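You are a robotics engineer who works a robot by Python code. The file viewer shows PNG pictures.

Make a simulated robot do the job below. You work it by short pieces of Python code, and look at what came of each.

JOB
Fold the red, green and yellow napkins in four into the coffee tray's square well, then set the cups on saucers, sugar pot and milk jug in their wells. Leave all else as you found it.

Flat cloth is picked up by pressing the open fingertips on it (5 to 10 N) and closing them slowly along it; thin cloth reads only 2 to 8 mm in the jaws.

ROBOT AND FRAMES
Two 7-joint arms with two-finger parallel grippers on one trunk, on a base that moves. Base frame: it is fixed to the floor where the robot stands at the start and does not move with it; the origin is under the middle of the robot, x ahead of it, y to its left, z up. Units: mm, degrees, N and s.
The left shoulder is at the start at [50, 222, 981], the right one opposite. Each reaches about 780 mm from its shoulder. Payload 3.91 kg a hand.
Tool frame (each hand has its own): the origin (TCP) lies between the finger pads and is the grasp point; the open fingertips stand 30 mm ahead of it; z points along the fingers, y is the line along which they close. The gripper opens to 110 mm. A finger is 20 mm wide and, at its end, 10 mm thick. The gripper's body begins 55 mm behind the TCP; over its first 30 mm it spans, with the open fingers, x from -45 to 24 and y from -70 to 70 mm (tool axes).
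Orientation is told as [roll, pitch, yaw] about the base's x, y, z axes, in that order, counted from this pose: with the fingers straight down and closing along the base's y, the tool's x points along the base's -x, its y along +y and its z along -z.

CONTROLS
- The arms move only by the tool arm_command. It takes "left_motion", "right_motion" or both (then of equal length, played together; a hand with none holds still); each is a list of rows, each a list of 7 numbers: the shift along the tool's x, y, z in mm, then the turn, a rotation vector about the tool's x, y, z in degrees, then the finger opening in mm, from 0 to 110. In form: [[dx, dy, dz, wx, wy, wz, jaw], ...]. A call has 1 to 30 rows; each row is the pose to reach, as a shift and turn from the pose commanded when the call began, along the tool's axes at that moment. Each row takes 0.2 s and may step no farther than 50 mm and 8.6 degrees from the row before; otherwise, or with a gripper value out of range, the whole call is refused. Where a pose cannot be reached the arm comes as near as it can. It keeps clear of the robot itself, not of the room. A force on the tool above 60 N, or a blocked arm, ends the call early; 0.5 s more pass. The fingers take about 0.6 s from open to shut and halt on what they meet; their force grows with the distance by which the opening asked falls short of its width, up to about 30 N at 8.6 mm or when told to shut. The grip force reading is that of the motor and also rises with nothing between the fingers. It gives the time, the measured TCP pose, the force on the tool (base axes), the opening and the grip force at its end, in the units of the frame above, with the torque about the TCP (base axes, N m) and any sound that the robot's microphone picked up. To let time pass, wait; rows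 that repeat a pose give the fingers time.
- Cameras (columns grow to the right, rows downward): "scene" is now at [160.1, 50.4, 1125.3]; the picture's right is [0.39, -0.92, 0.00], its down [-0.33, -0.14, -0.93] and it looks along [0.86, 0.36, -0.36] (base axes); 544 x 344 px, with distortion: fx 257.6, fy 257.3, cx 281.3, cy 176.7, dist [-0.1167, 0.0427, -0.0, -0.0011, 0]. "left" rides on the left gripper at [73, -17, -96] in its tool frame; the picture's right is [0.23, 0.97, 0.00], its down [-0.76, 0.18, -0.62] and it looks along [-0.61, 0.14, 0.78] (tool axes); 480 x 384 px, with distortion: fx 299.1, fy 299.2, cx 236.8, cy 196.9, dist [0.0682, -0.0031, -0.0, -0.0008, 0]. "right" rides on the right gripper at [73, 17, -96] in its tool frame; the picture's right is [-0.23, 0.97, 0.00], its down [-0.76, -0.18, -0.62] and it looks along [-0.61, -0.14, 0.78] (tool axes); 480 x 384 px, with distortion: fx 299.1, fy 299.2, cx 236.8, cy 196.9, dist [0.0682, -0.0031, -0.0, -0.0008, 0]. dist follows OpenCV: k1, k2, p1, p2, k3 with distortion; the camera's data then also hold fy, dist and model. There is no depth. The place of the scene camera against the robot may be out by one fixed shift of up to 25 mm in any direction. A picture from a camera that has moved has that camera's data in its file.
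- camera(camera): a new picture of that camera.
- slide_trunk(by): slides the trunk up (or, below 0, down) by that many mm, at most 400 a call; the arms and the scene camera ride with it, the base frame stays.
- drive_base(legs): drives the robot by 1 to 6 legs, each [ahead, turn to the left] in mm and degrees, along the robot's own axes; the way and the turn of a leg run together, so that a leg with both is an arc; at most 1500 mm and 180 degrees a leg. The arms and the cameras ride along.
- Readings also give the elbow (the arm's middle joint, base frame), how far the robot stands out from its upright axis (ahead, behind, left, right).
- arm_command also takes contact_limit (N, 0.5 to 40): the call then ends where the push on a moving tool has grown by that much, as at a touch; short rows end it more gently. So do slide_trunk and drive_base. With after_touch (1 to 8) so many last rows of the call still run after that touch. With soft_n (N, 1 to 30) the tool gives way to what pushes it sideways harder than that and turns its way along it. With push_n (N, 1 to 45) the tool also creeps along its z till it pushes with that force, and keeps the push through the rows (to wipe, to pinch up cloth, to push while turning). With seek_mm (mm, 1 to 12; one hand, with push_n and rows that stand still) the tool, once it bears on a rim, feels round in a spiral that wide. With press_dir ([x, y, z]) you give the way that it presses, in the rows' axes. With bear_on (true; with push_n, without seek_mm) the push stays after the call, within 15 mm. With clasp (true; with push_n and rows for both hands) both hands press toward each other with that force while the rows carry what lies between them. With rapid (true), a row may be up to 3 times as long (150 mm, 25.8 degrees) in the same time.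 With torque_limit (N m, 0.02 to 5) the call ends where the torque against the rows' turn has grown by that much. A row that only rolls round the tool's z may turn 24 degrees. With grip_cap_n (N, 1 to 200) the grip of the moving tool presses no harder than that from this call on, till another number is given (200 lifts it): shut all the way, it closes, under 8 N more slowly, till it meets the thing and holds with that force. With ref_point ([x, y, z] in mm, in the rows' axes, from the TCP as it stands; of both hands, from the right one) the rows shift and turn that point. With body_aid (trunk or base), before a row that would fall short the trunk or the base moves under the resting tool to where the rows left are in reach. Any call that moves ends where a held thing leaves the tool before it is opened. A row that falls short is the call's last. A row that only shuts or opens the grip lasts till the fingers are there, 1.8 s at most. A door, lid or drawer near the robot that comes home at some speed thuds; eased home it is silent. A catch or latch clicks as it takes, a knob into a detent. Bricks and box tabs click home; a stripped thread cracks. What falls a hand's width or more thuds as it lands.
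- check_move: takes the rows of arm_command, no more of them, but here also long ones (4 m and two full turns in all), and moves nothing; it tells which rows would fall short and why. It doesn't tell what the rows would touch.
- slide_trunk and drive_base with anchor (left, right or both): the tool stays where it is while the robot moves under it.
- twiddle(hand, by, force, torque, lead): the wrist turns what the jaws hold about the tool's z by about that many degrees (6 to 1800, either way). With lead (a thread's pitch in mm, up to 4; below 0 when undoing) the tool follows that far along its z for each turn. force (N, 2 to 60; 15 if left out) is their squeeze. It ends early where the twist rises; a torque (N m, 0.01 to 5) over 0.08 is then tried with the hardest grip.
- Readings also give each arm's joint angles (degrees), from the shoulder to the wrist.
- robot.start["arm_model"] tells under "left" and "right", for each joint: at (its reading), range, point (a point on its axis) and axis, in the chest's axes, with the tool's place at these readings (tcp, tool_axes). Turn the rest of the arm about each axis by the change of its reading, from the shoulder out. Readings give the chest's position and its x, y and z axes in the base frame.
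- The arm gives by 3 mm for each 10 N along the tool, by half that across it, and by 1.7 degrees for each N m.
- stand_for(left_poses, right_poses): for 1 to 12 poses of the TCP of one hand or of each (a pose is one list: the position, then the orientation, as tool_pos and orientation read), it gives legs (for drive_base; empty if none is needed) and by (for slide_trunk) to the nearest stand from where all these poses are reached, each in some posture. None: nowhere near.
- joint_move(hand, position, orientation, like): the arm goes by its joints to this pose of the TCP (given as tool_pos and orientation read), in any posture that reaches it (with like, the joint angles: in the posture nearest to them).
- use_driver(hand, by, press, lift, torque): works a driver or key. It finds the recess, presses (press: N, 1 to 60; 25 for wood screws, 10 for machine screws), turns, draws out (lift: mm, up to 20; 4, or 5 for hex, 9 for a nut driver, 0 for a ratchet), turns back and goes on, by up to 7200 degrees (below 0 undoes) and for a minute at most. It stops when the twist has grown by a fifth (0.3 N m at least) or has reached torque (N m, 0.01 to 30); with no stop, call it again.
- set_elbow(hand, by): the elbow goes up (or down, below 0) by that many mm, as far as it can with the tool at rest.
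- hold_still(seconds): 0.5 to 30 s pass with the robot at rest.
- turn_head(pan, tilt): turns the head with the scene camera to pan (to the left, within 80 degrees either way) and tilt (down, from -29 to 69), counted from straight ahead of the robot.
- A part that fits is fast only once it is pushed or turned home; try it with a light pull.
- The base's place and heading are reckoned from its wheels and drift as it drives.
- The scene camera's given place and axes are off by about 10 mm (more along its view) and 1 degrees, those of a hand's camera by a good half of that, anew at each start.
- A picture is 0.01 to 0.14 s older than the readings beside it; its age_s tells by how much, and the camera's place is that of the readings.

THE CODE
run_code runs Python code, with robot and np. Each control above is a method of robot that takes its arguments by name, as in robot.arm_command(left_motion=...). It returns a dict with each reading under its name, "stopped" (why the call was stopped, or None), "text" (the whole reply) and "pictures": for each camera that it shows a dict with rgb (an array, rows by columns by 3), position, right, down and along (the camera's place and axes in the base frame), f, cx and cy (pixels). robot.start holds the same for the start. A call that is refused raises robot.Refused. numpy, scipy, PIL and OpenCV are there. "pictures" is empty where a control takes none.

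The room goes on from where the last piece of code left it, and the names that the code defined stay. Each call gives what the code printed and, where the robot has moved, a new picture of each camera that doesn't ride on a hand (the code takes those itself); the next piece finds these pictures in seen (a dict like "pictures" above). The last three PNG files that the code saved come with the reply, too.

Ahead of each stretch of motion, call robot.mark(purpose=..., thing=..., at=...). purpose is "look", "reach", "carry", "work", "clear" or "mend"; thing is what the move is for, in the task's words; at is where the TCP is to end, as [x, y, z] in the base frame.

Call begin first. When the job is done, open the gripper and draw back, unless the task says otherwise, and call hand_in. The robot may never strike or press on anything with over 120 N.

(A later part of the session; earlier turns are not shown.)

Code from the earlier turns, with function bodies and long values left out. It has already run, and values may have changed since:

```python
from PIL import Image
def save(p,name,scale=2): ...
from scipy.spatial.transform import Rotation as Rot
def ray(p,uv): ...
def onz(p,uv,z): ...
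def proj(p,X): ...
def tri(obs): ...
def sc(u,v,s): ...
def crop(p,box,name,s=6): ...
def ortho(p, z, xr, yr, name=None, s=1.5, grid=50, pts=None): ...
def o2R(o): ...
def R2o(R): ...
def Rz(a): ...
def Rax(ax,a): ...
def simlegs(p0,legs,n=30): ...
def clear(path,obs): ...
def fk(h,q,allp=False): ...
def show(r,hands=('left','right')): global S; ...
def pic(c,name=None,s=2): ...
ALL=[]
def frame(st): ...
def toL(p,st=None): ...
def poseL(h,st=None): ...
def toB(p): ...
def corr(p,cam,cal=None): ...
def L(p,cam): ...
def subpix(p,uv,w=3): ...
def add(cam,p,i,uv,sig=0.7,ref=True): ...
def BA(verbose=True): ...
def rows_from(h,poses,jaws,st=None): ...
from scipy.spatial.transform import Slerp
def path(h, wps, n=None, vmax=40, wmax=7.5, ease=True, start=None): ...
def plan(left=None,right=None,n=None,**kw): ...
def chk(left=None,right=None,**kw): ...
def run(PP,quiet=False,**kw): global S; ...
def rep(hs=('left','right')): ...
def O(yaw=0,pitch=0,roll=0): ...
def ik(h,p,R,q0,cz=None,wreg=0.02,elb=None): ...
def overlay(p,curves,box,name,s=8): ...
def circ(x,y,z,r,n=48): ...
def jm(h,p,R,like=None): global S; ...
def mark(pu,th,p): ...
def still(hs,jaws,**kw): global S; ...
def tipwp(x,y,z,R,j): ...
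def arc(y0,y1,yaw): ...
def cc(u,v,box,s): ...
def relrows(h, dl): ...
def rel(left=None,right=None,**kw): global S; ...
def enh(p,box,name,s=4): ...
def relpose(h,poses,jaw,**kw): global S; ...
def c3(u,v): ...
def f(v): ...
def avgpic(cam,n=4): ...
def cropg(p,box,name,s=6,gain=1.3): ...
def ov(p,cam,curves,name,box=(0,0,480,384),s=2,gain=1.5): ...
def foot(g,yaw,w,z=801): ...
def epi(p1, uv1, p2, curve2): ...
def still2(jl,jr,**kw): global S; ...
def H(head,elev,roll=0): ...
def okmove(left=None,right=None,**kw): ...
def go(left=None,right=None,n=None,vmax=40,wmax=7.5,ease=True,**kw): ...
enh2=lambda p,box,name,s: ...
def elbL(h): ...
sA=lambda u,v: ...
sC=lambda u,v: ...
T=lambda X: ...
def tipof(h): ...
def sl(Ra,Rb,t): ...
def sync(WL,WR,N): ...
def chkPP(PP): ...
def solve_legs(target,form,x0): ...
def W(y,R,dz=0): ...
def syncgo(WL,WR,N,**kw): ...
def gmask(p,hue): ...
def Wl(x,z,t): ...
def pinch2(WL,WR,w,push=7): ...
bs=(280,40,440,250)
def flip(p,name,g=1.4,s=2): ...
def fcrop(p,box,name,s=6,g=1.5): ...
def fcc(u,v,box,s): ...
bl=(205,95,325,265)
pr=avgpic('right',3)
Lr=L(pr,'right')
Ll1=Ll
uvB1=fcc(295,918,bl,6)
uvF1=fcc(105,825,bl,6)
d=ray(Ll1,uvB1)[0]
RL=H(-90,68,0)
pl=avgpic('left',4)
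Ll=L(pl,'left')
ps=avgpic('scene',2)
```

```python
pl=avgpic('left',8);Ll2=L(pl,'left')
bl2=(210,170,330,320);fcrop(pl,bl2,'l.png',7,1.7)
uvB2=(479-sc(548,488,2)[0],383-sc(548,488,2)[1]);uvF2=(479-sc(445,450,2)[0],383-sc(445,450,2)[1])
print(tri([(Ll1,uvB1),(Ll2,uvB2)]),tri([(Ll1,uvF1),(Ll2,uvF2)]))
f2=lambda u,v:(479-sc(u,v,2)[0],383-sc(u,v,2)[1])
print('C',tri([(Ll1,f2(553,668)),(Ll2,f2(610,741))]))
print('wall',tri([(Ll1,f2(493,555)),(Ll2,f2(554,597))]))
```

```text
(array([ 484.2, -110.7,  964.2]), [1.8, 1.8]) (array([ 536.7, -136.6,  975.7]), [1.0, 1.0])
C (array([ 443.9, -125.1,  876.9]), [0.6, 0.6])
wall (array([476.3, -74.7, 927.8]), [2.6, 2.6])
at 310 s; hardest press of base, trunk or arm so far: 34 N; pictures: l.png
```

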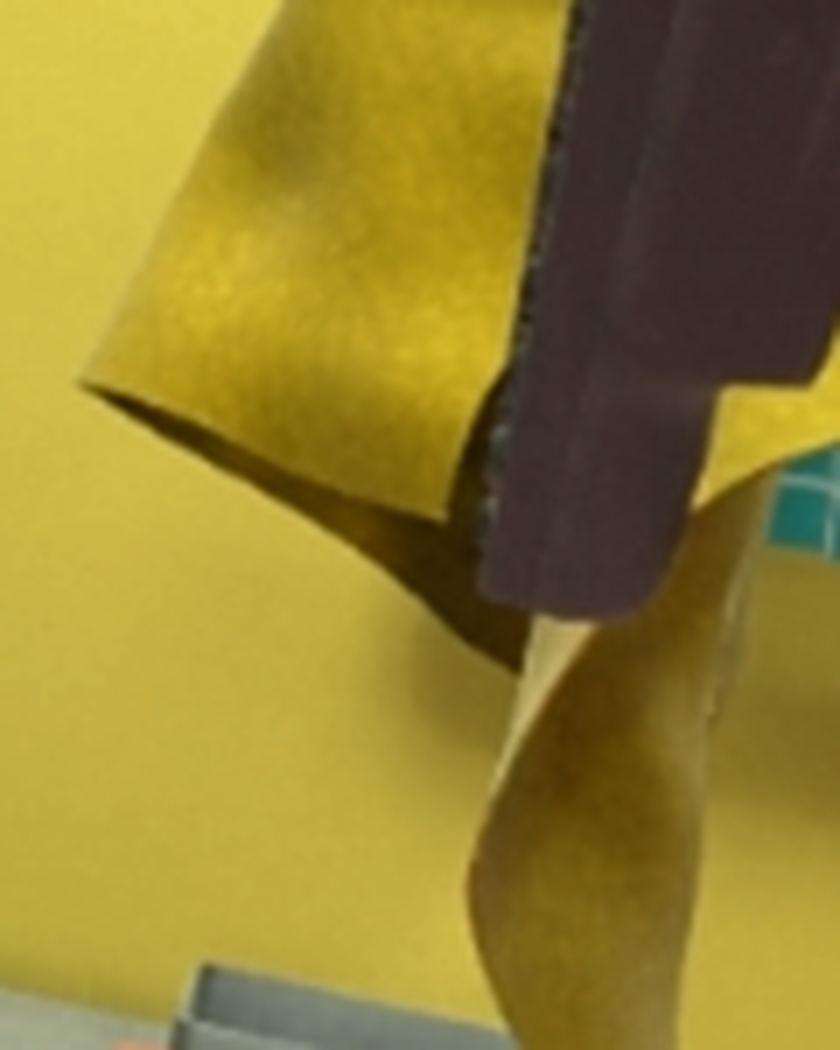

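```python
RL=H(-90,72,0)
mark('reach','yellow napkin',(452,58,995))
go(left=[tipwp(452,30,985,RL,45)],right=[tipwp(455,-115,1215,O(78,0,27),0)],wmax=6)
S=robot.hold_still(seconds=1.0)
pl=avgpic('left',1);Ll=L(pl,'left');flip(pl,'l.png')
ps=avgpic('scene',1);Ls=L(ps,'scene');save(ps,'s.png',2)
```

```text
t 314.7 stopped: None chestz 1229.4 ["left joints allow a turn about the tool's z of: [100.0, -270.0]", "right joints allow a turn about the tool's z of: [220.0, -150.0]", 'hardest press of base, trunk or arm so far: 34 N', 'stops so far: 1']
  left [451.8  59.3 994.4] [  0.4 -71.9 -90.4] F [-0.9  0.3  0.7] w 43.4 g 0.0 q [ 50  45 -67  91 134 -48 -82]
  right [ 454.7 -127.9 1241.3] [  6.1 -26.4  76.3] F [ 1.1  1.4 -2. ] w 2.2 g 3.9 q [100  41 -70  90 115 -94 -21]
at 317 s; hardest press of base, trunk or arm so far: 34 N; pictures: scene, l.png, s.png
```

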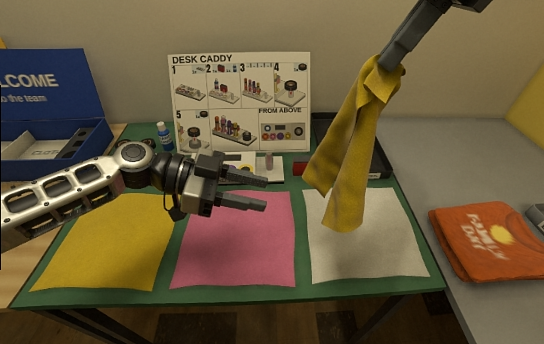

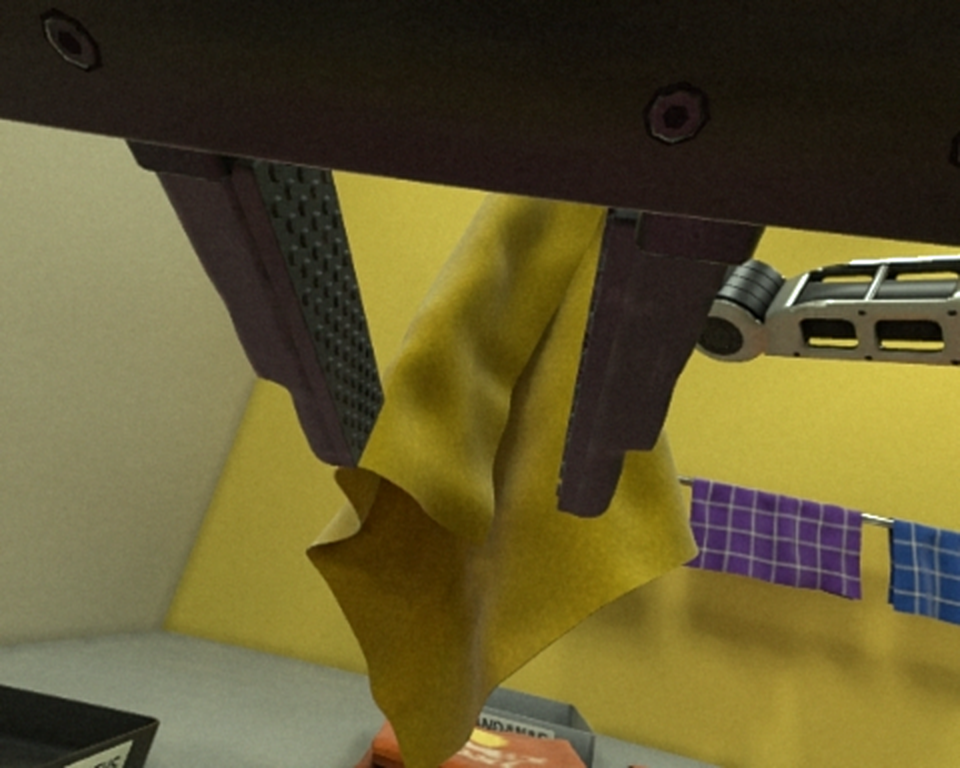

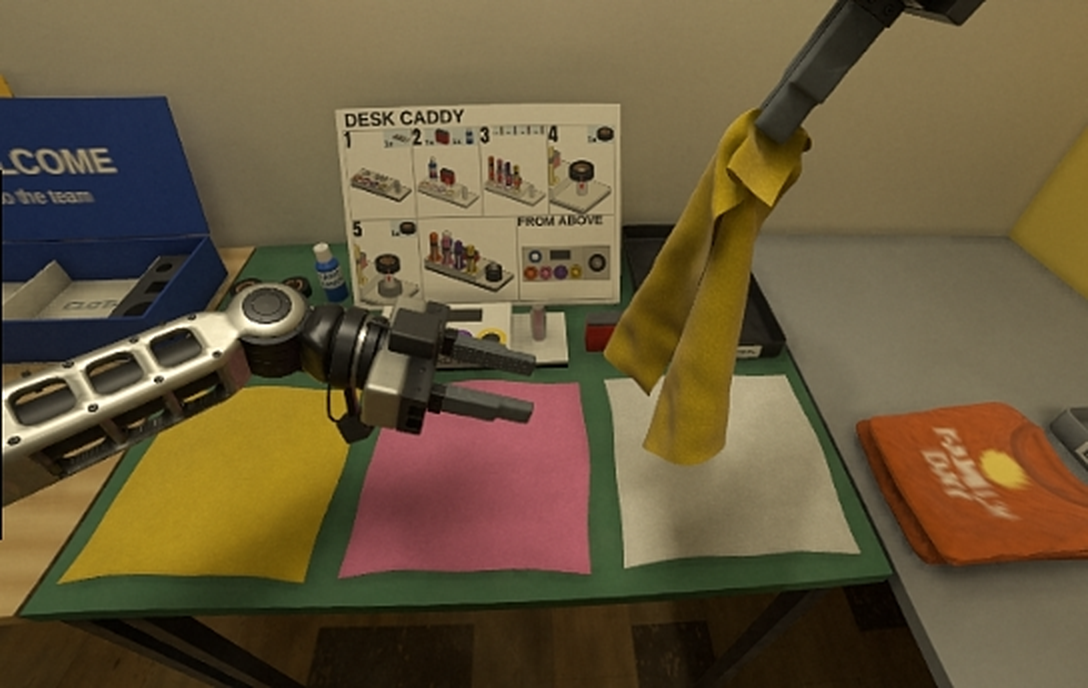

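```python
pl=avgpic('left',6);Ll=L(pl,'left');ps=avgpic('scene',6);Ls=L(ps,'scene')
bl=(140,140,290,300);fcrop(pl,bl,'l.png',6,1.6)
bs2=(290,120,380,240);cropg(ps,bs2,'a.png',8,1.6)
print('B',tri([(Ls,sc(650,393,2)),(Ll,f2(487,543))]))
print('bend',tri([(Ls,sc(605,357,2)),(Ll,f2(350,467))]))
print('Dlobe',tri([(Ls,sc(690,464,2)),(Ll,f2(696,558))]))
```

```text
B (array([450. , -74.8, 974. ]), [2.0, 2.0])
bend (array([493.1, -33.7, 982. ]), [6.6, 6.6])
Dlobe (array([367.6, -96. , 987.6]), [3.2, 3.2])
at 317 s; hardest press of base, trunk or arm so far: 34 N; pictures: l.png, a.png
```

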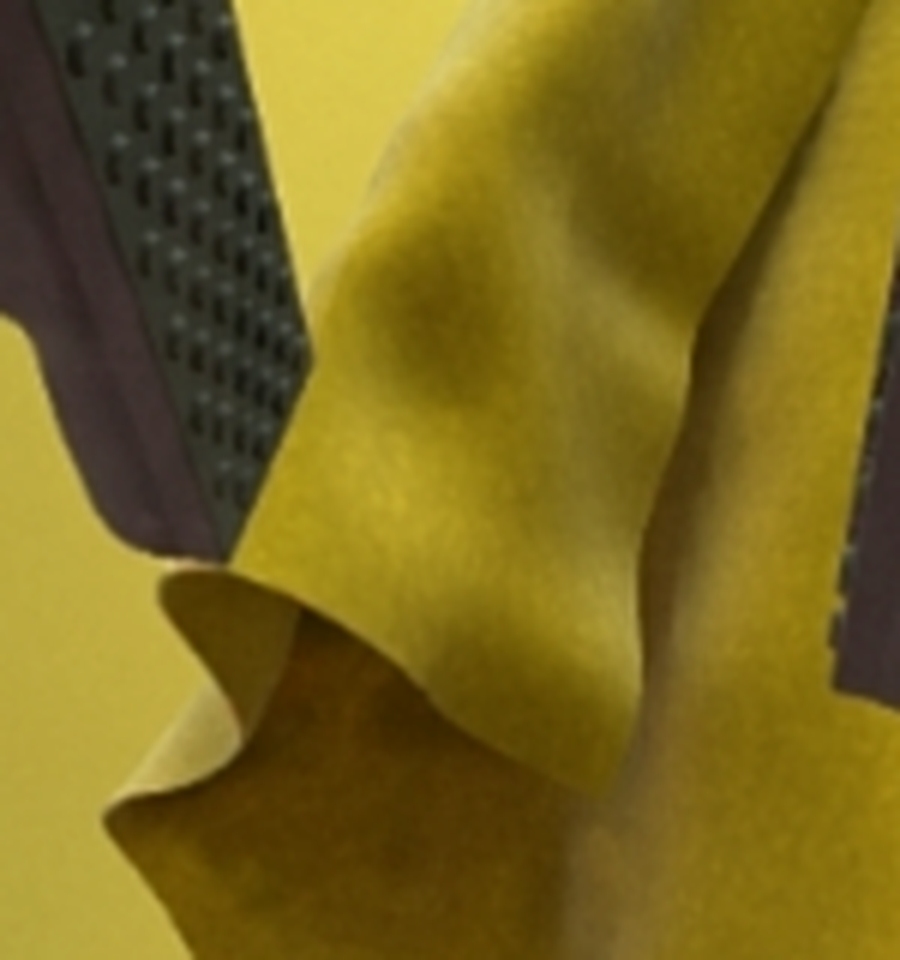

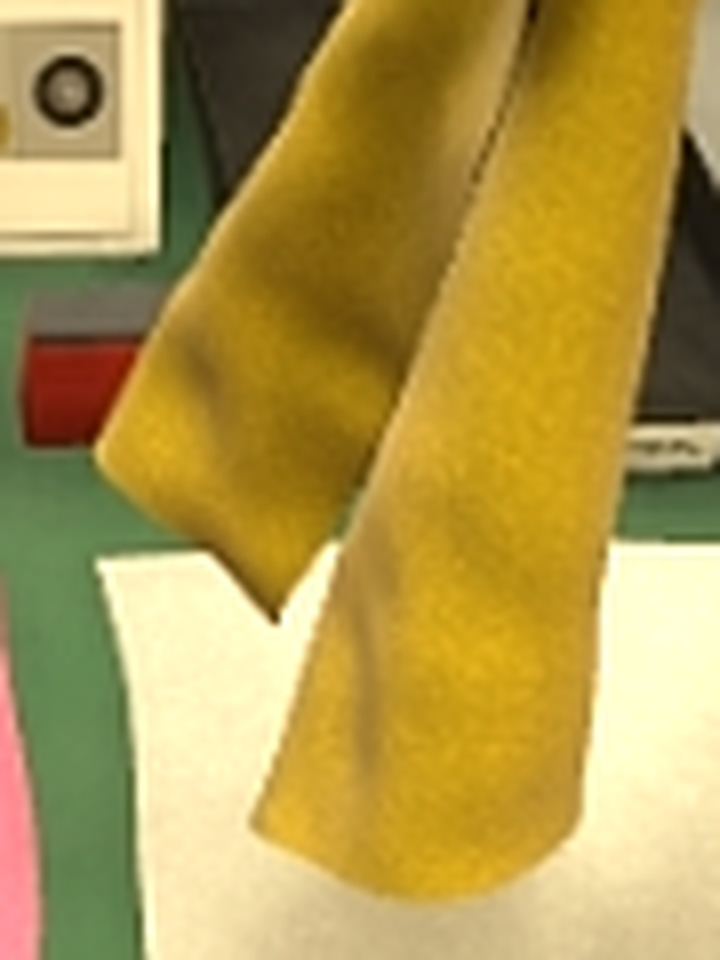

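```python
d=ray(Ll,fcc(215,568,bl,6))[0];o=Ll['position'];print([(o+d*(y-o[1])/d[1]).round(1) for y in(-28,-34,-40)])
RL=H(-92,72,0)
mark('reach','yellow napkin',(487,-36,1008))
go(left=[tipwp(484,-5,1012,RL,58),tipwp(485,-64,999,RL,58)],vmax=18)
pl=avgpic('left',2);Ll=L(pl,'left');flip(pl,'l.png')
ps=avgpic('scene',2);Ls=L(ps,'scene');cropg(ps,(260,120,380,240),'a.png',8,1.6)
```

```text
[array([495.8, -28. , 985.1]), array([497.9, -34. , 986. ]), array([499.9, -40. , 986.9])]
t 318.9 stopped: None chestz 1228.6 ["left joints allow a turn about the tool's z of: [100.0, -260.0]", 'hardest press of base, trunk or arm so far: 34 N', 'stops so far: 1']
  left [ 486.5  -35.9 1008.6] [ -0.4 -72.1 -91.4] F [-2.2  0.6  2.5] w 58.5 g 0.0 q [ 59  28 -72  79 131 -46 -76]
at 319 s; hardest press of base, trunk or arm so far: 34 N; pictures: scene, l.png, a.png
```

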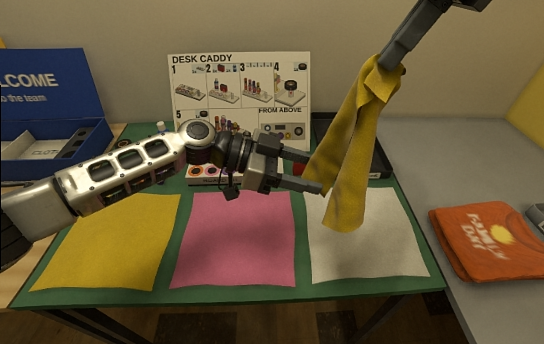

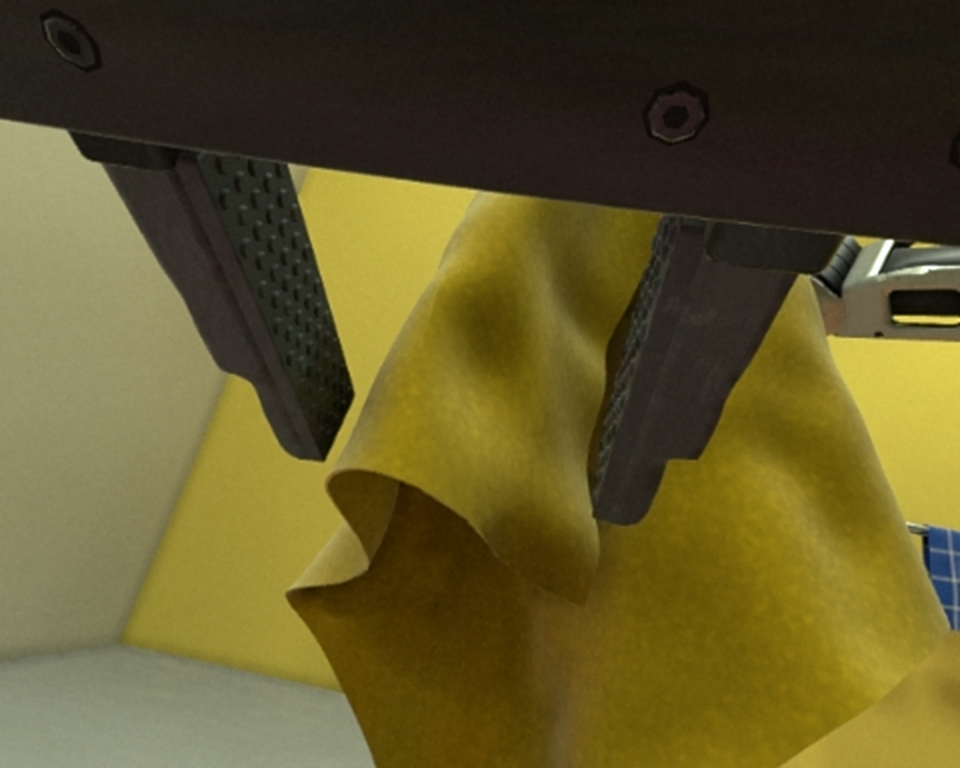

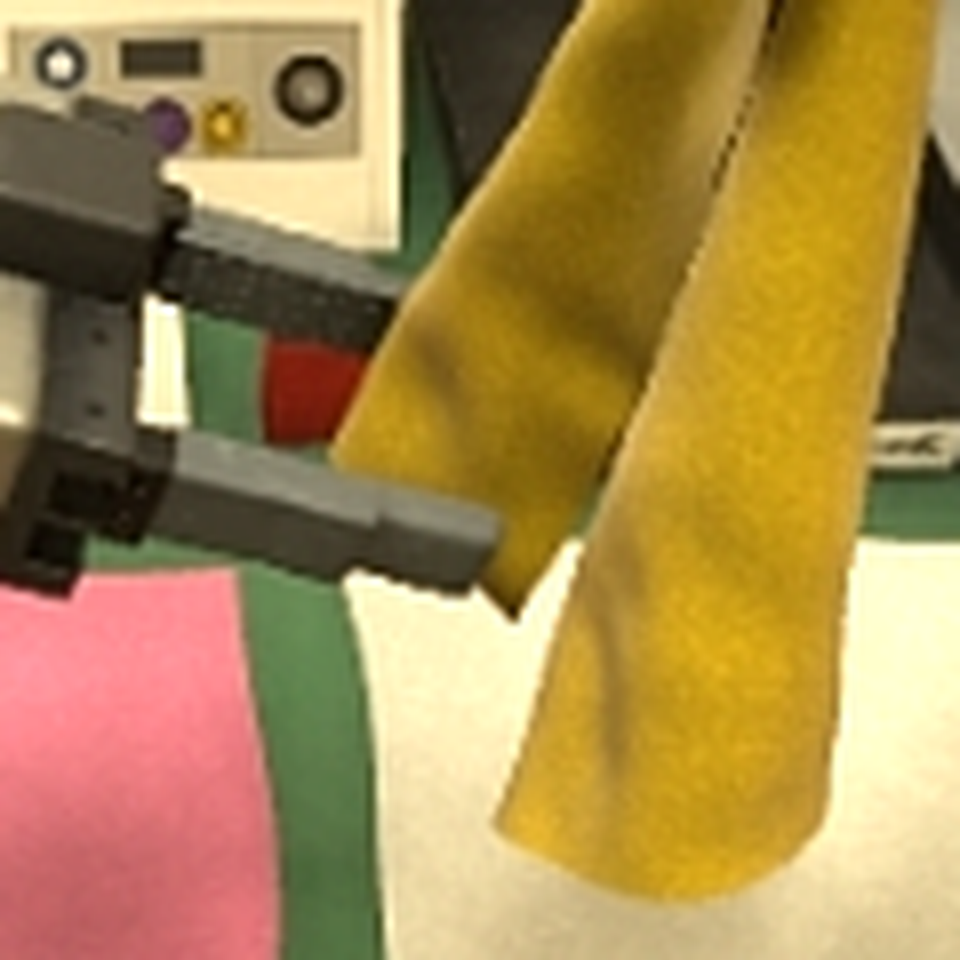

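```python
Lp=L([p for c,p in ALL if c=='left' and abs(p['state']['clock']-ALL[-1][1]['state']['clock'])>0.5][-1],'left')
print(tri([(Lp,fcc(165,585,bl,6)),(Ll,f2(328,480))]),tri([(Lp,fcc(600,797,bl,6)),(Ll,f2(582,605))]),tri([(Lp,fcc(243,745,bl,6)),(Ll,f2(368,565))]))
```

```text
(array([512.2, -59.8, 986.6]), [0.0, 0.0]) (array([453.9, -73.3, 974. ]), [0.2, 0.2]) (array([507.4, -96.4, 971.9]), [0.1, 0.1])
at 319 s; hardest press of base, trunk or arm so far: 34 N; pictures: none, as the robot has not moved
```

```python
mark('work','yellow napkin',(487,-43,1006))
go(left=[tipwp(486,-71,997,RL,56)],n=1,quiet=True)
still(['left'],[40,25,12,0,0])
pl=avgpic('left',1);flip(pl,'l.png')
ps=avgpic('scene',1);cropg(ps,(260,120,380,240),'a.png',8,1.6)
print(tipof('left'),tipof('right'),np.linalg.norm(tipof('left')-tipof('right')))
```

```text
t 326.7 stopped: None chestz 1228.6 ["left joints allow a turn about the tool's z of: [100.0, -260.0]", 'hardest press of base, trunk or arm so far: 34 N', 'stops so far: 1']
  left [ 487.1  -42.5 1005.8] [ -0.3 -72.1 -92. ] F [-3.5  0.6  2.7] w 2.5 g 4.5 q [ 59  27 -72  78 130 -46 -77]
[486.  -71.  996.6] [ 454.8 -114.8 1214.5] 224.4437555652565
at 327 s; hardest press of base, trunk or arm so far: 34 N; pictures: scene, l.png, a.png
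```

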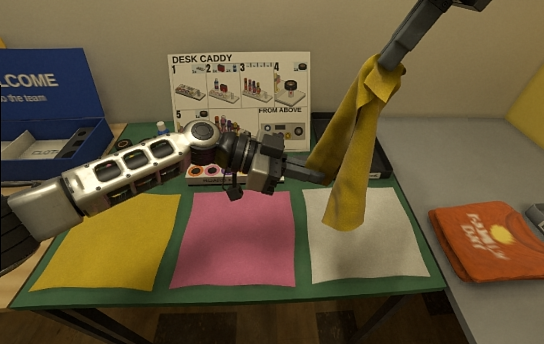

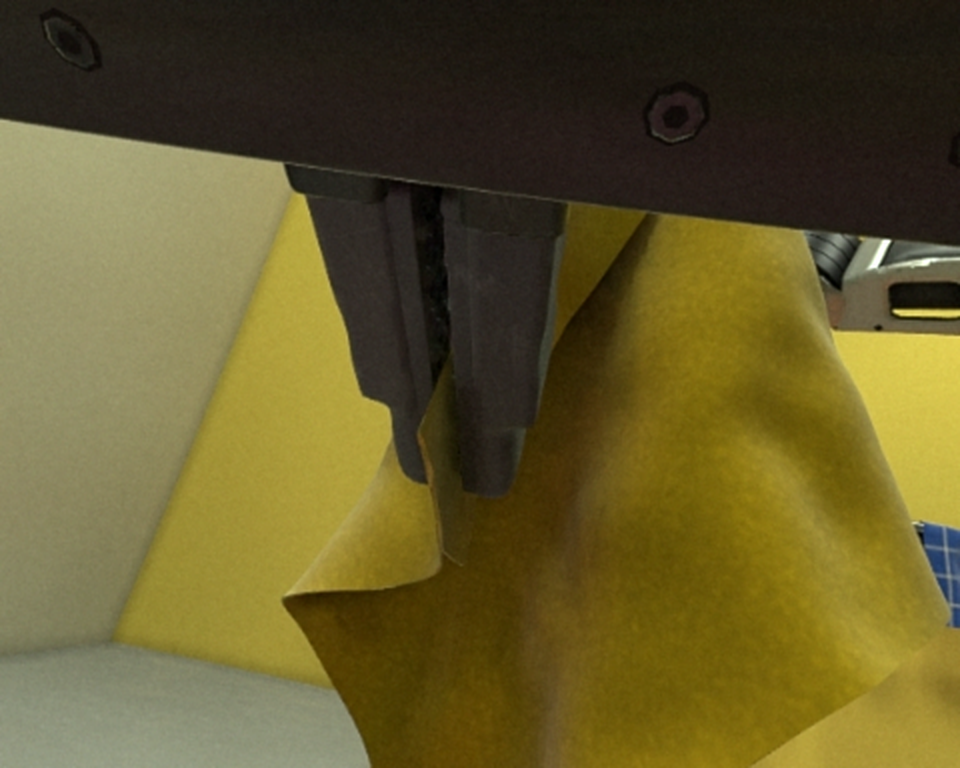

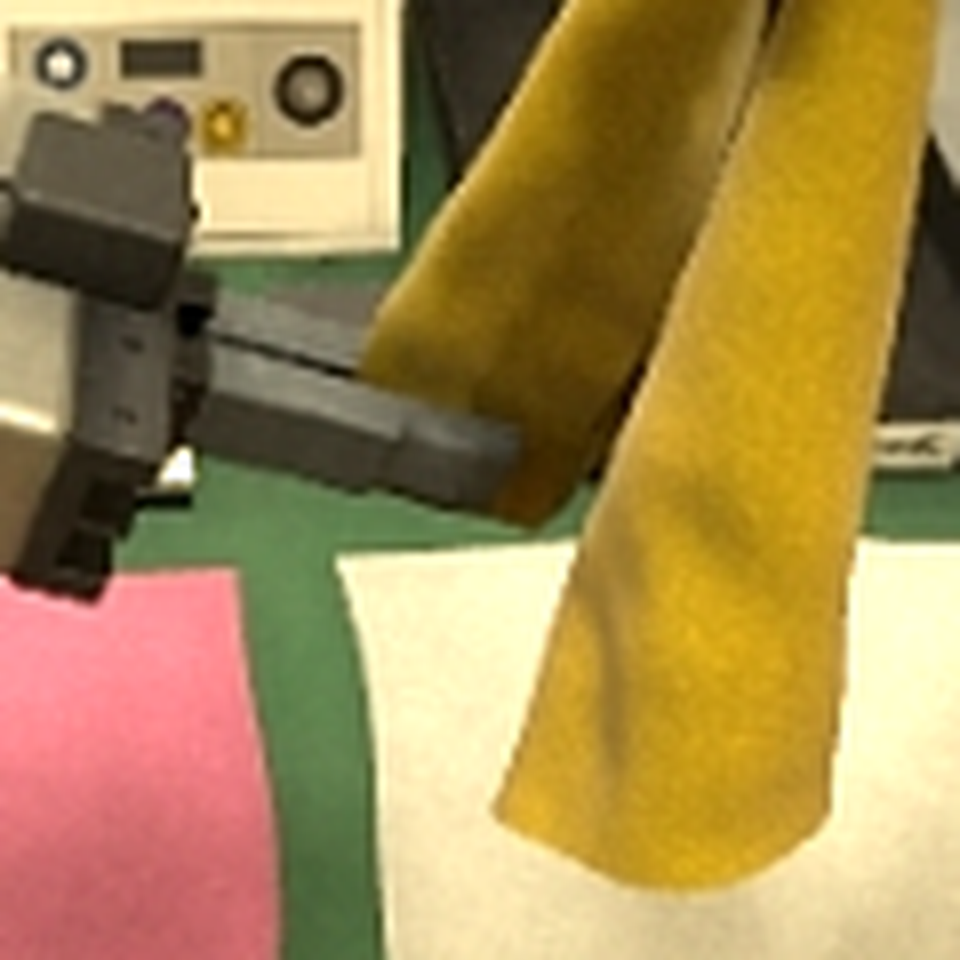

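```python
pL,RL0=poseL('left');pR,RR0=poseL('right')
a0=tipof('left')-25*RL0[:,2];b0=tipof('right');m0=(a0+b0)/2;v0=(a0-b0);D0=np.linalg.norm(v0);v0/=D0;print(D0)
m1=np.array([440,0,1135.]);v1=np.array([0,1,0.]);RL1=H(-90,25,0);RR1=O(90,0,25)
WL=[];WR=[]
for t in np.linspace(0,1,6)[1:]:
    v=(1-t)*v0+t*v1;v/=np.linalg.norm(v);m=(1-t)*m0+t*m1;D=D0-6*np.sin(np.pi*t)-2*t
    Ra=Slerp([0,1],Rot.from_matrix([RL0,RL1]))(t).as_matrix();Rb=Slerp([0,1],Rot.from_matrix([RR0,RR1]))(t).as_matrix()
    WL.append((m+v*D/2-5*Ra[:,2],Ra,0));WR.append((m-v*D/2-30*Rb[:,2],Rb,0))
mark('work','yellow napkin',WL[-1][0])
syncgo(WL,WR,14)
ps=avgpic('scene',1);save(ps,'s.png',2)
print(tipof('left'),tipof('right'))
```

```text
223.14131452216185
every row is in reach
t 330.0 stopped: None chestz 1227.9 ["left joints allow a turn about the tool's z of: [140.0, -230.0]", "right joints allow a turn about the tool's z of: [210.0, -140.0]", 'hardest press of base, trunk or arm so far: 34 N', 'stops so far: 1']
  left [ 439.6  112.8 1140.2] [ -0.2 -24.8 -89.9] F [-1.1  0.2  1.6] w 2.5 g 4.2 q [100  46 -88 102 113 -77 -33]
  right [ 439.8 -123.2 1162.3] [ -0.2 -24.9  90.1] F [2.9 1.6 0.3] w 2.2 g 4.5 q [ 93  45 -74 101 109 -86 -32]
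[ 439.5  100.2 1113. ] [ 439.9 -110.6 1135.1]
at 331 s; hardest press of base, trunk or arm so far: 34 N; pictures: scene, s.png
```

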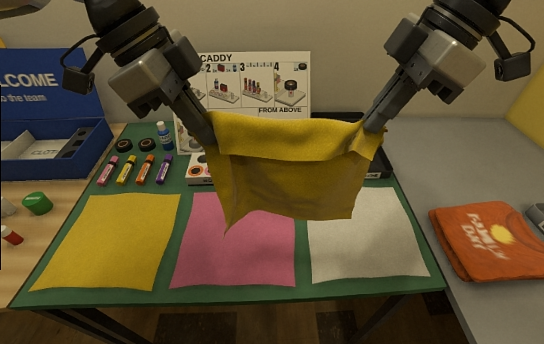

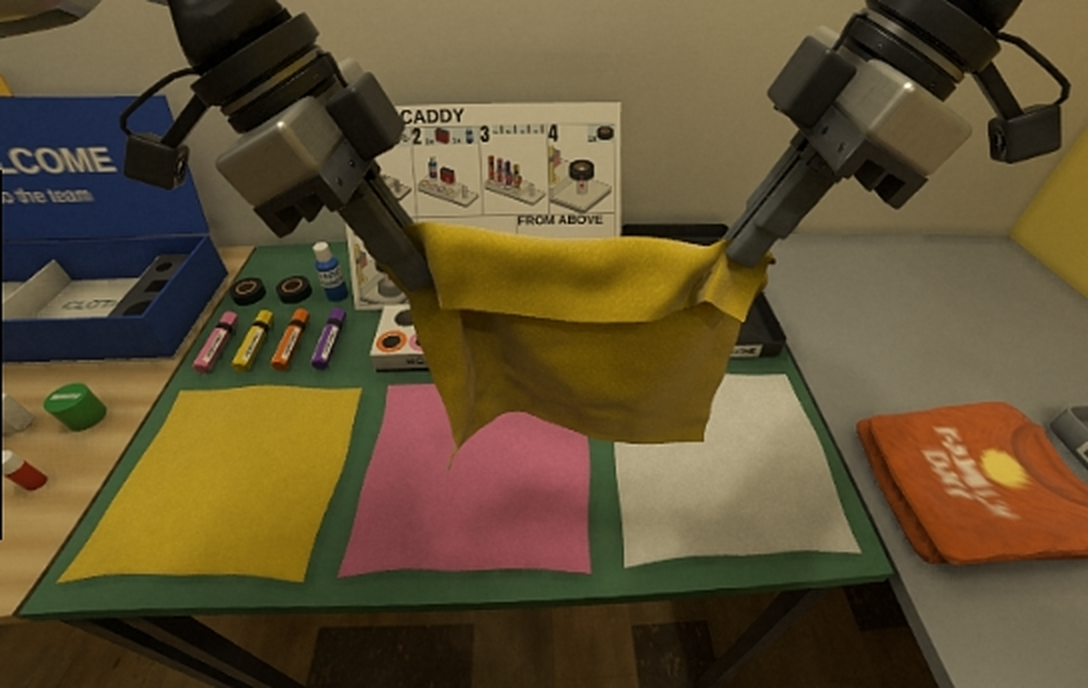

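```python
legs=solve_legs((-6,486,10.0),lambda v:[(v[0],2),(110,v[1]),(v[2],0)],[-680,-88,50])
robot.mark(purpose='carry',thing='yellow napkin',at=[427.,563.,1150.])
S=robot.drive_base(legs=legs);rep();print(S['robot x, y, heading'])
ps=avgpic('scene',1);save(ps,'s.png',2)
ortho(L(ps,'scene'),802,(250,900),(-500,400),'o.png',s=1.1,grid=50)
```

```text
[[-682.4, 2.0], [110.0, -88.2], [12.5, 0.0]] [251.5  57.6  61.8 575.1]
t 339.2 stopped: None chestz 1227.9 ['hardest press of base, trunk or arm so far: 34 N', 'stops so far: 1']
  left [ 438.8  113.2 1139.3] [  0.2 -24.8 -90. ] F [-2.3 -0.1  1.3] w 2.5 g 4.4 q [100  46 -88 102 112 -77 -33]
  right [ 439.6 -122.7 1161.9] [ -0.2 -24.9  90.2] F [ 2.9  2.  -1.8] w 2.2 g 3.9 q [ 93  45 -74 101 109 -86 -32]
[-11.0, 486.7, 9.0]
at 340 s; hardest press of base, trunk or arm so far: 34 N; pictures: scene, s.png, o.png
```

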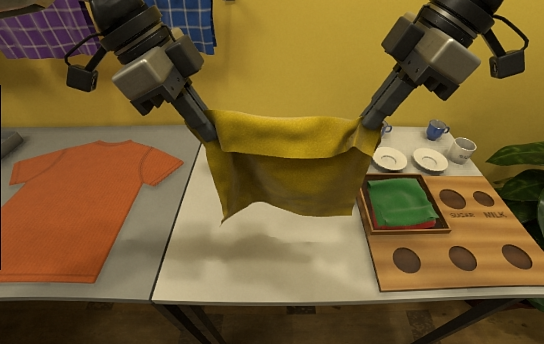

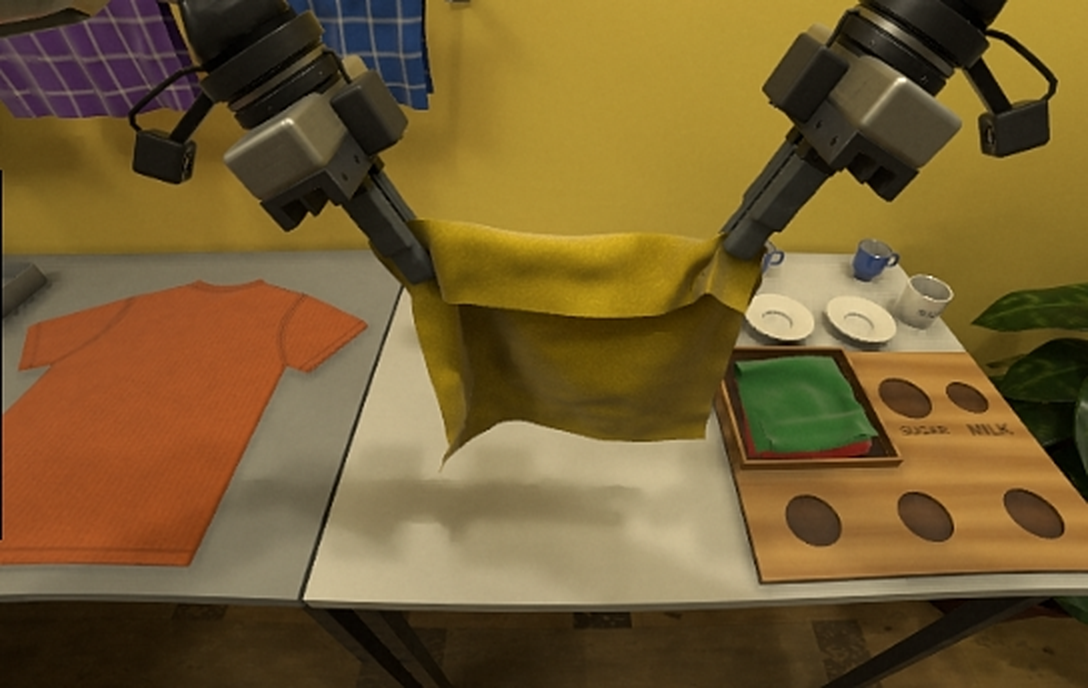

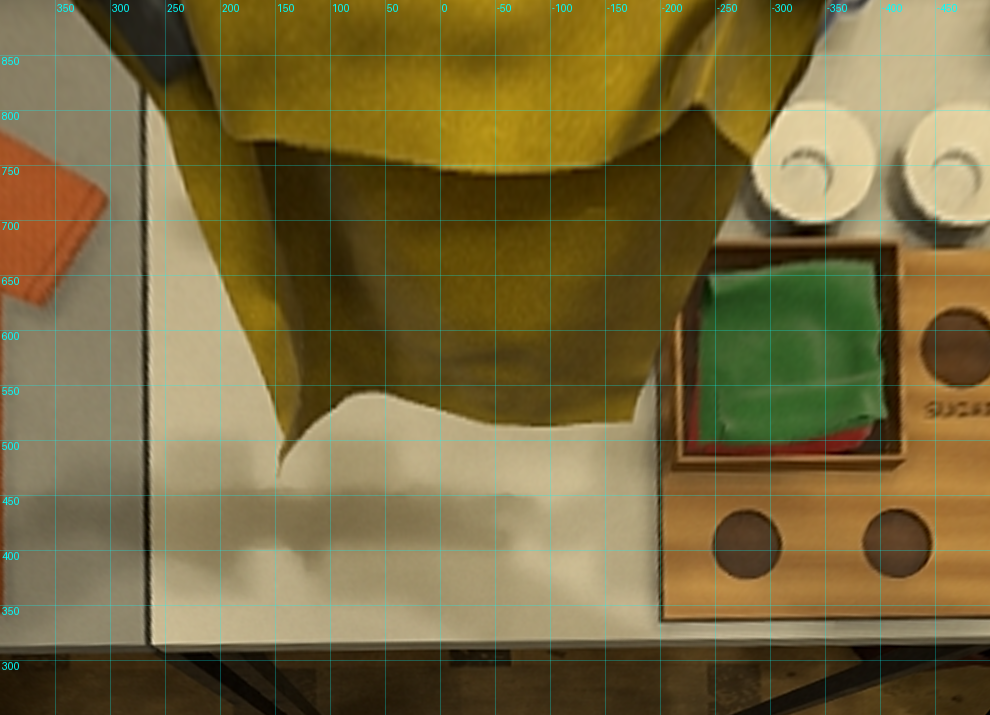

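```python
mark('carry','yellow napkin',(650,90,1080))
S=robot.slide_trunk(by=-70);rep([])
def LW(x,yc,z,D,pitch,tilt,dxl=0):
    Ra=O(-90,pitch,-tilt);Rb=O(90,pitch,tilt)
    return (np.array([x+dxl,yc+D/2,z])-5*Ra[:,2],Ra,0),(np.array([x,yc-D/2,z])-30*Rb[:,2],Rb,0)
W=[LW(550,-15,1072,225,-8,15),LW(665,-25,1068,229,-15,6)]
syncgo([w[0] for w in W],[w[1] for w in W],11)
ps=avgpic('scene',1);save(ps,'s.png',2)
pl=avgpic('left',1);save(pl,'l.png',1);pr=avgpic('right',1);save(pr,'r.png',1)
```

```text
t 341.6 stopped: None chestz 1160.2 ['hardest press of base, trunk or arm so far: 34 N', 'stops so far: 1']
every row is in reach
t 344.7 stopped: None chestz 1157.6 ["left joints allow a turn about the tool's z of: [100.0, -240.0]", "right joints allow a turn about the tool's z of: [240.0, -100.0]", 'hardest press of base, trunk or arm so far: 34 N', 'stops so far: 1']
  left [ 662.9   90.2 1071.5] [ 14.6  -6.1 -90.2] F [-1.1 -0.7  0.5] w 2.5 g 4.4 q [100  -2 -92  19  96 -83 -69]
  right [ 657.3 -143.1 1096.2] [-14.8  -6.   90. ] F [ 1.4  2.8 -1.4] w 2.2 g 3.3 q [100   9 -82  31  87 -88 -67]
at 346 s; hardest press of base, trunk or arm so far: 34 N; pictures: scene, s.png, l.png, r.png
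```

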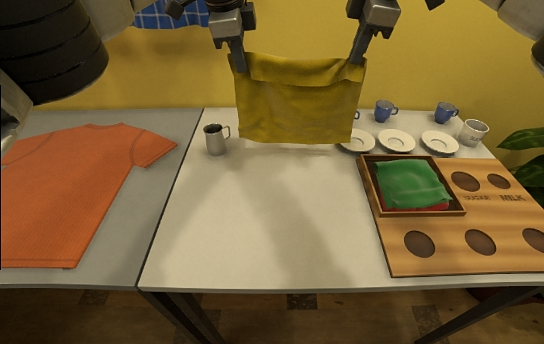

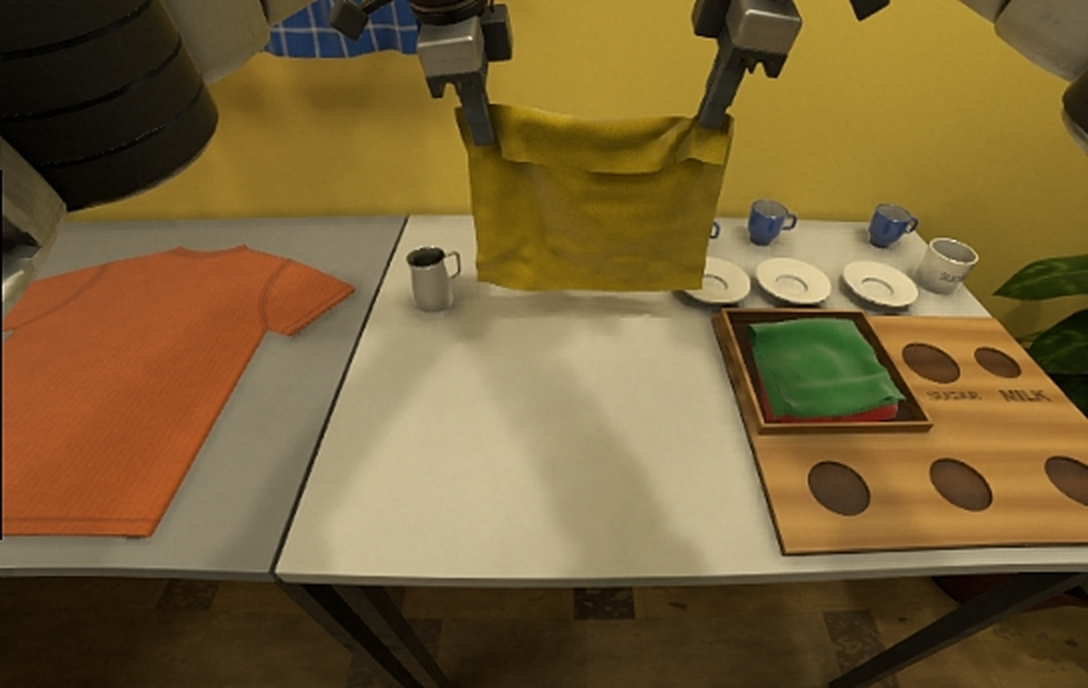

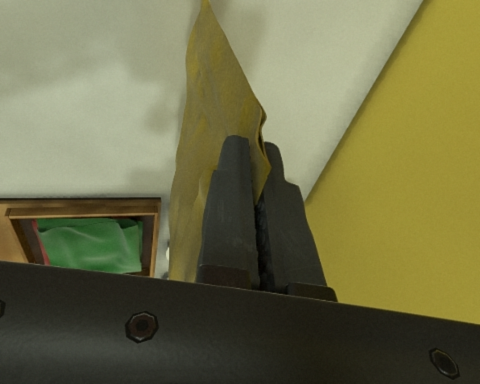

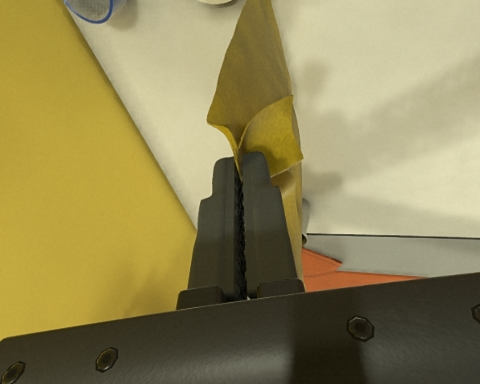

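```python
ps=avgpic('scene',5);Ls=L(ps,'scene');b=(220,45,380,155);cropg(ps,b,'a.png',6,1.5)
def onx(p,uv,x):
    d=ray(p,uv)[0];o=p['position'];return o+d*(x-o[0])/d[0]
for uv in [(478,281),(703,289),(456,110),(733,117),(503,158),(724,165)]: print(uv,onx(Ls,sc(*uv,2),668).round())
print(tipof('left'),tipof('right'),proj(Ls,[tipof('left'),tipof('right')])*2)
```

```text
(478, 281) [668. 112. 857.]
(703, 289) [ 668. -176.  849.]
(456, 110) [ 668.  112. 1071.]
(733, 117) [ 668. -165. 1069.]
(503, 158) [ 668.   69. 1021.]
(724, 165) [ 668. -166. 1018.]
[ 670.5   87.1 1042.6] [ 665.  -140.  1067.4] [[483.6 136.4]
 [708.7 118.4]]
at 346 s; hardest press of base, trunk or arm so far: 34 N; pictures: a.png
```

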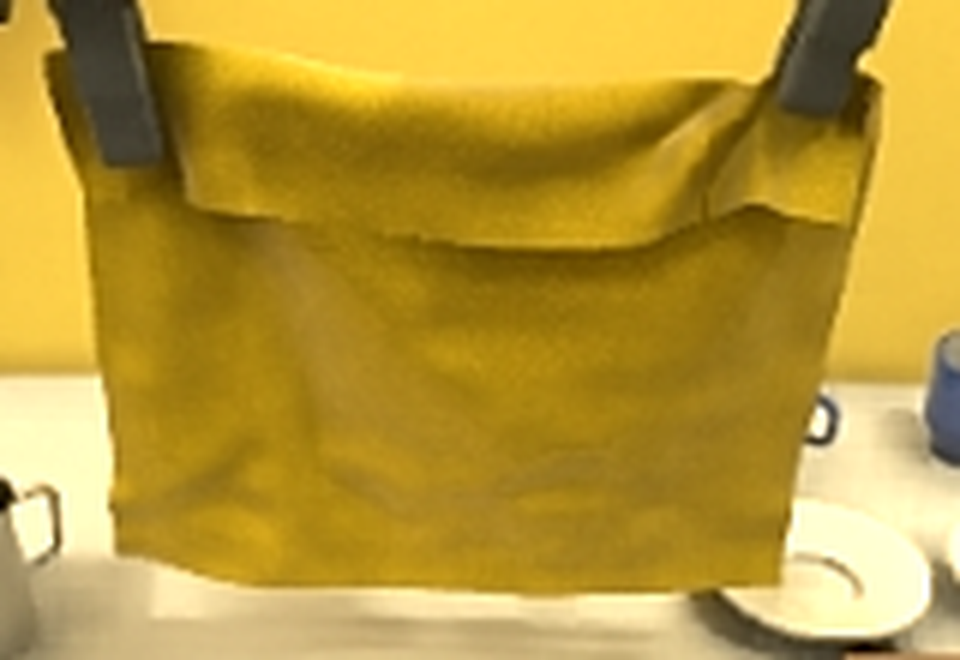

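```python
def LD(x,z,yc,D,pitch,dx,dz): return tipwp(x+dx,yc+D/2,z+dz,O(-90,pitch,-5),0),tipwp(x,yc-D/2,z,O(90,pitch,5),0)
W=[LD(655,1030,-18,227,-12,5,-25),LD(595,995,-12,227,-3,8,-24),LD(515,938,-12,226,10,13,-20),LD(440,872,-12,225,22,17,-13),LD(396,828,-12,224,30,19,-4)]
mark('carry','yellow napkin',(420,100,845))
syncgo([w[0] for w in W],[w[1] for w in W],20)
ps=avgpic('scene',1);save(ps,'s.png',2)
pl=avgpic('left',1);save(pl,'l.png',2);pr=avgpic('right',1);save(pr,'r.png',2)
```

```text
every row is in reach
t 350.7 stopped: None chestz 1158.9 ["left joints allow a turn about the tool's z of: [120.0, -230.0]", "right joints allow a turn about the tool's z of: [220.0, -130.0]", 'hardest press of base, trunk or arm so far: 34 N', 'stops so far: 1']
  left [430.9 102.  849. ] [-29.6  -4.7 -89.7] F [-3.   0.1  1.5] w 2.5 g 4.7 q [  78   21 -100   68  110  -91  -46]
  right [ 412.  -125.8  852.9] [29.8 -4.9 90. ] F [ 2.   1.4 -1.5] w 2.2 g 3.7 q [ 72  28 -89  76 102 -96 -43]
at 351 s; hardest press of base, trunk or arm so far: 34 N; pictures: scene, s.png, l.png, r.png
```

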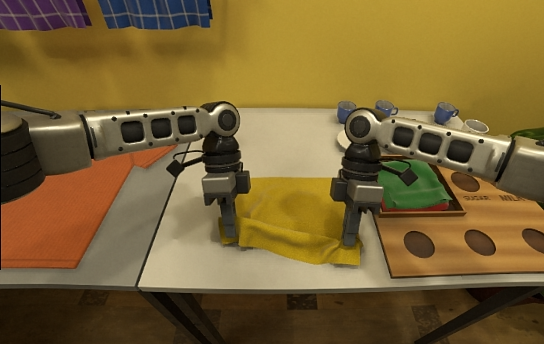

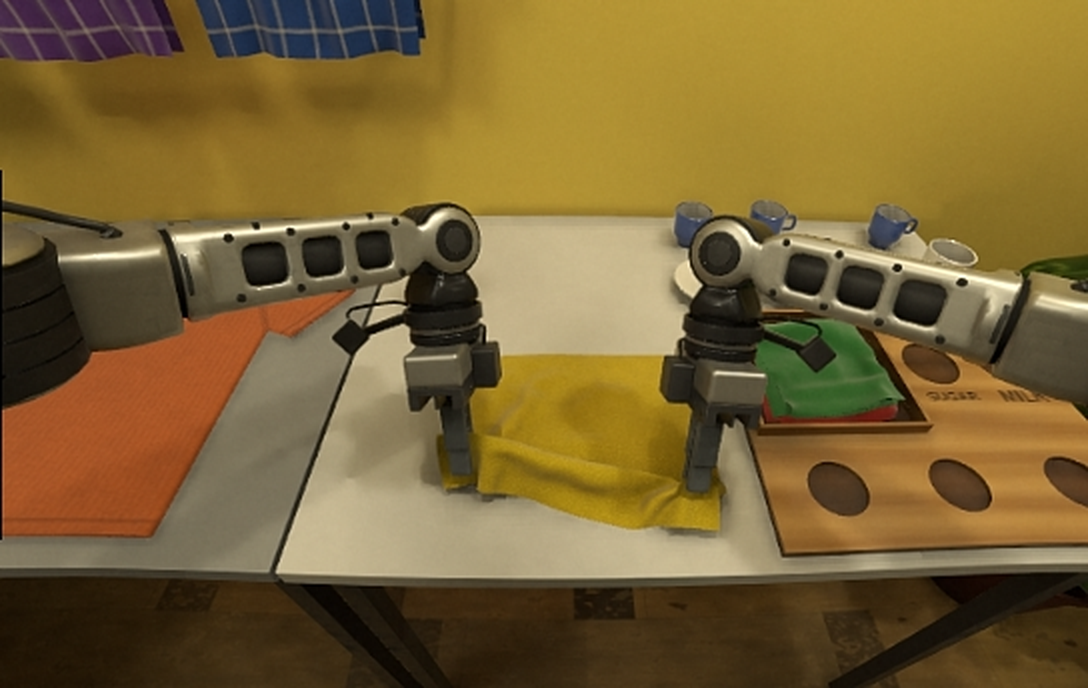

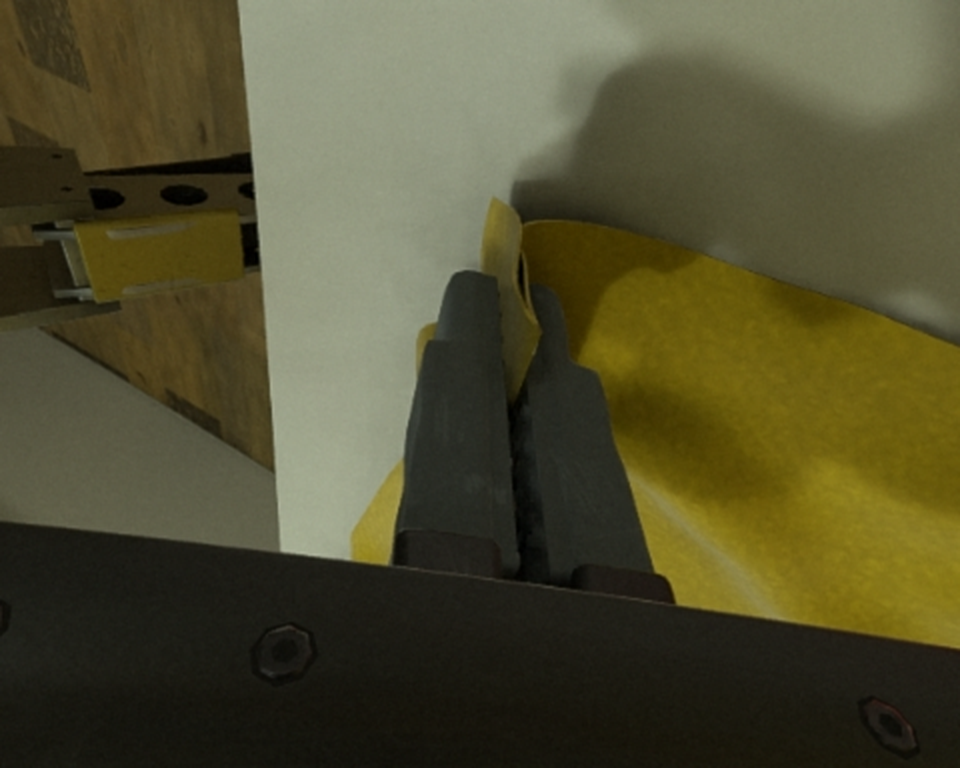

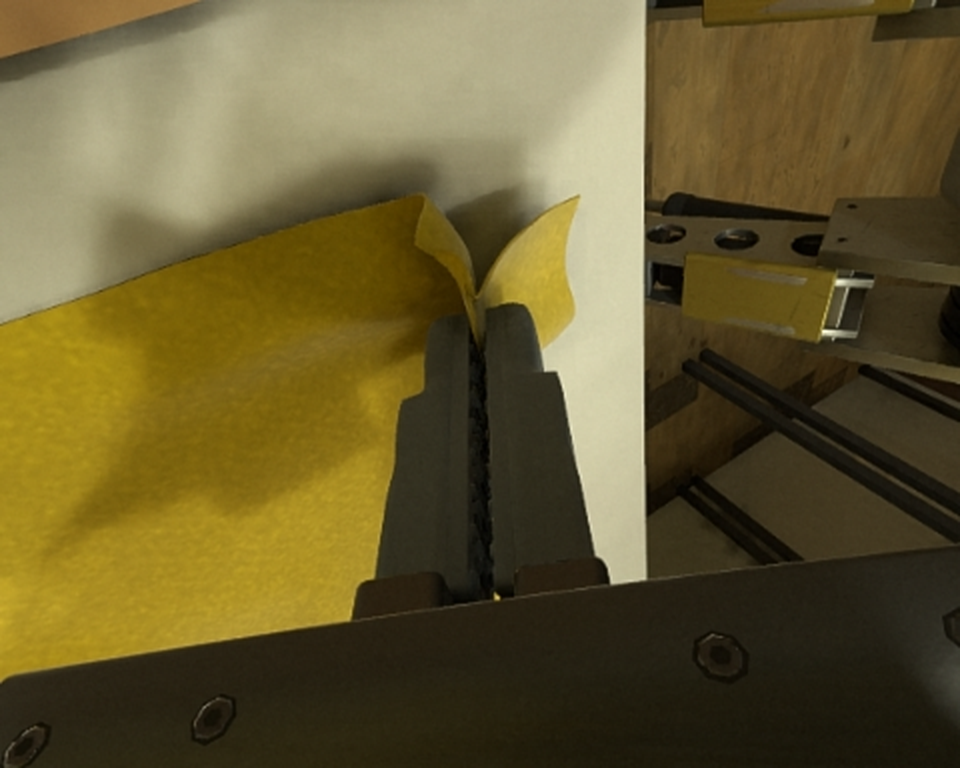

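```python
go(left=[tipwp(409,100,816,O(-90,14,-5),0)],right=[tipwp(390,-124,816,O(90,16,5),0)],n=3,quiet=True)
mark('clear','yellow napkin',(450,125,940))
go(left=[tipwp(407,100,818,O(-90,12,-5),55)],right=[tipwp(390,-124,818,O(90,14,5),45)],n=2,hold=1,quiet=True)
go(left=[tipwp(415,108,865,O(-90,8,-3),55),tipwp(455,125,915,O(-90,0,0),34)],right=[tipwp(402,-130,865,O(90,8,3),45),tipwp(455,-150,915,O(90,0,0),34)],vmax=28)
ps=avgpic('scene',3);Ls=L(ps,'scene');ortho(Ls,803,(280,680),(-230,200),'o.png',s=2,grid=50)
pl=avgpic('left',2);Ll=L(pl,'left');pr=avgpic('right',2);Lr=L(pr,'right')
ortho(Ll,803,(280,680),(-130,200),'l.png',s=2,grid=50);ortho(Lr,803,(280,680),(-230,100),'r.png',s=2,grid=50)
```

```text
t 354.7 stopped: None chestz 1157.5 ["left joints allow a turn about the tool's z of: [140.0, -200.0]", "right joints allow a turn about the tool's z of: [200.0, -140.0]", 'hardest press of base, trunk or arm so far: 34 N', 'stops so far: 1']
  left [455.2 125.5 944.4] [ -0.4  -0.2 -90. ] F [-1.2 -0.6  1.6] w 33.6 g 0.1 q [  94   34 -100   97   93  -82  -27]
  right [ 455.1 -150.1  944.6] [ 0.   0.1 89.9] F [ 1.   1.8 -2. ] w 33.6 g 0.0 q [ 86  38 -89  99  86 -89 -29]
at 355 s; hardest press of base, trunk or arm so far: 34 N; pictures: scene, o.png, l.png, r.png
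```

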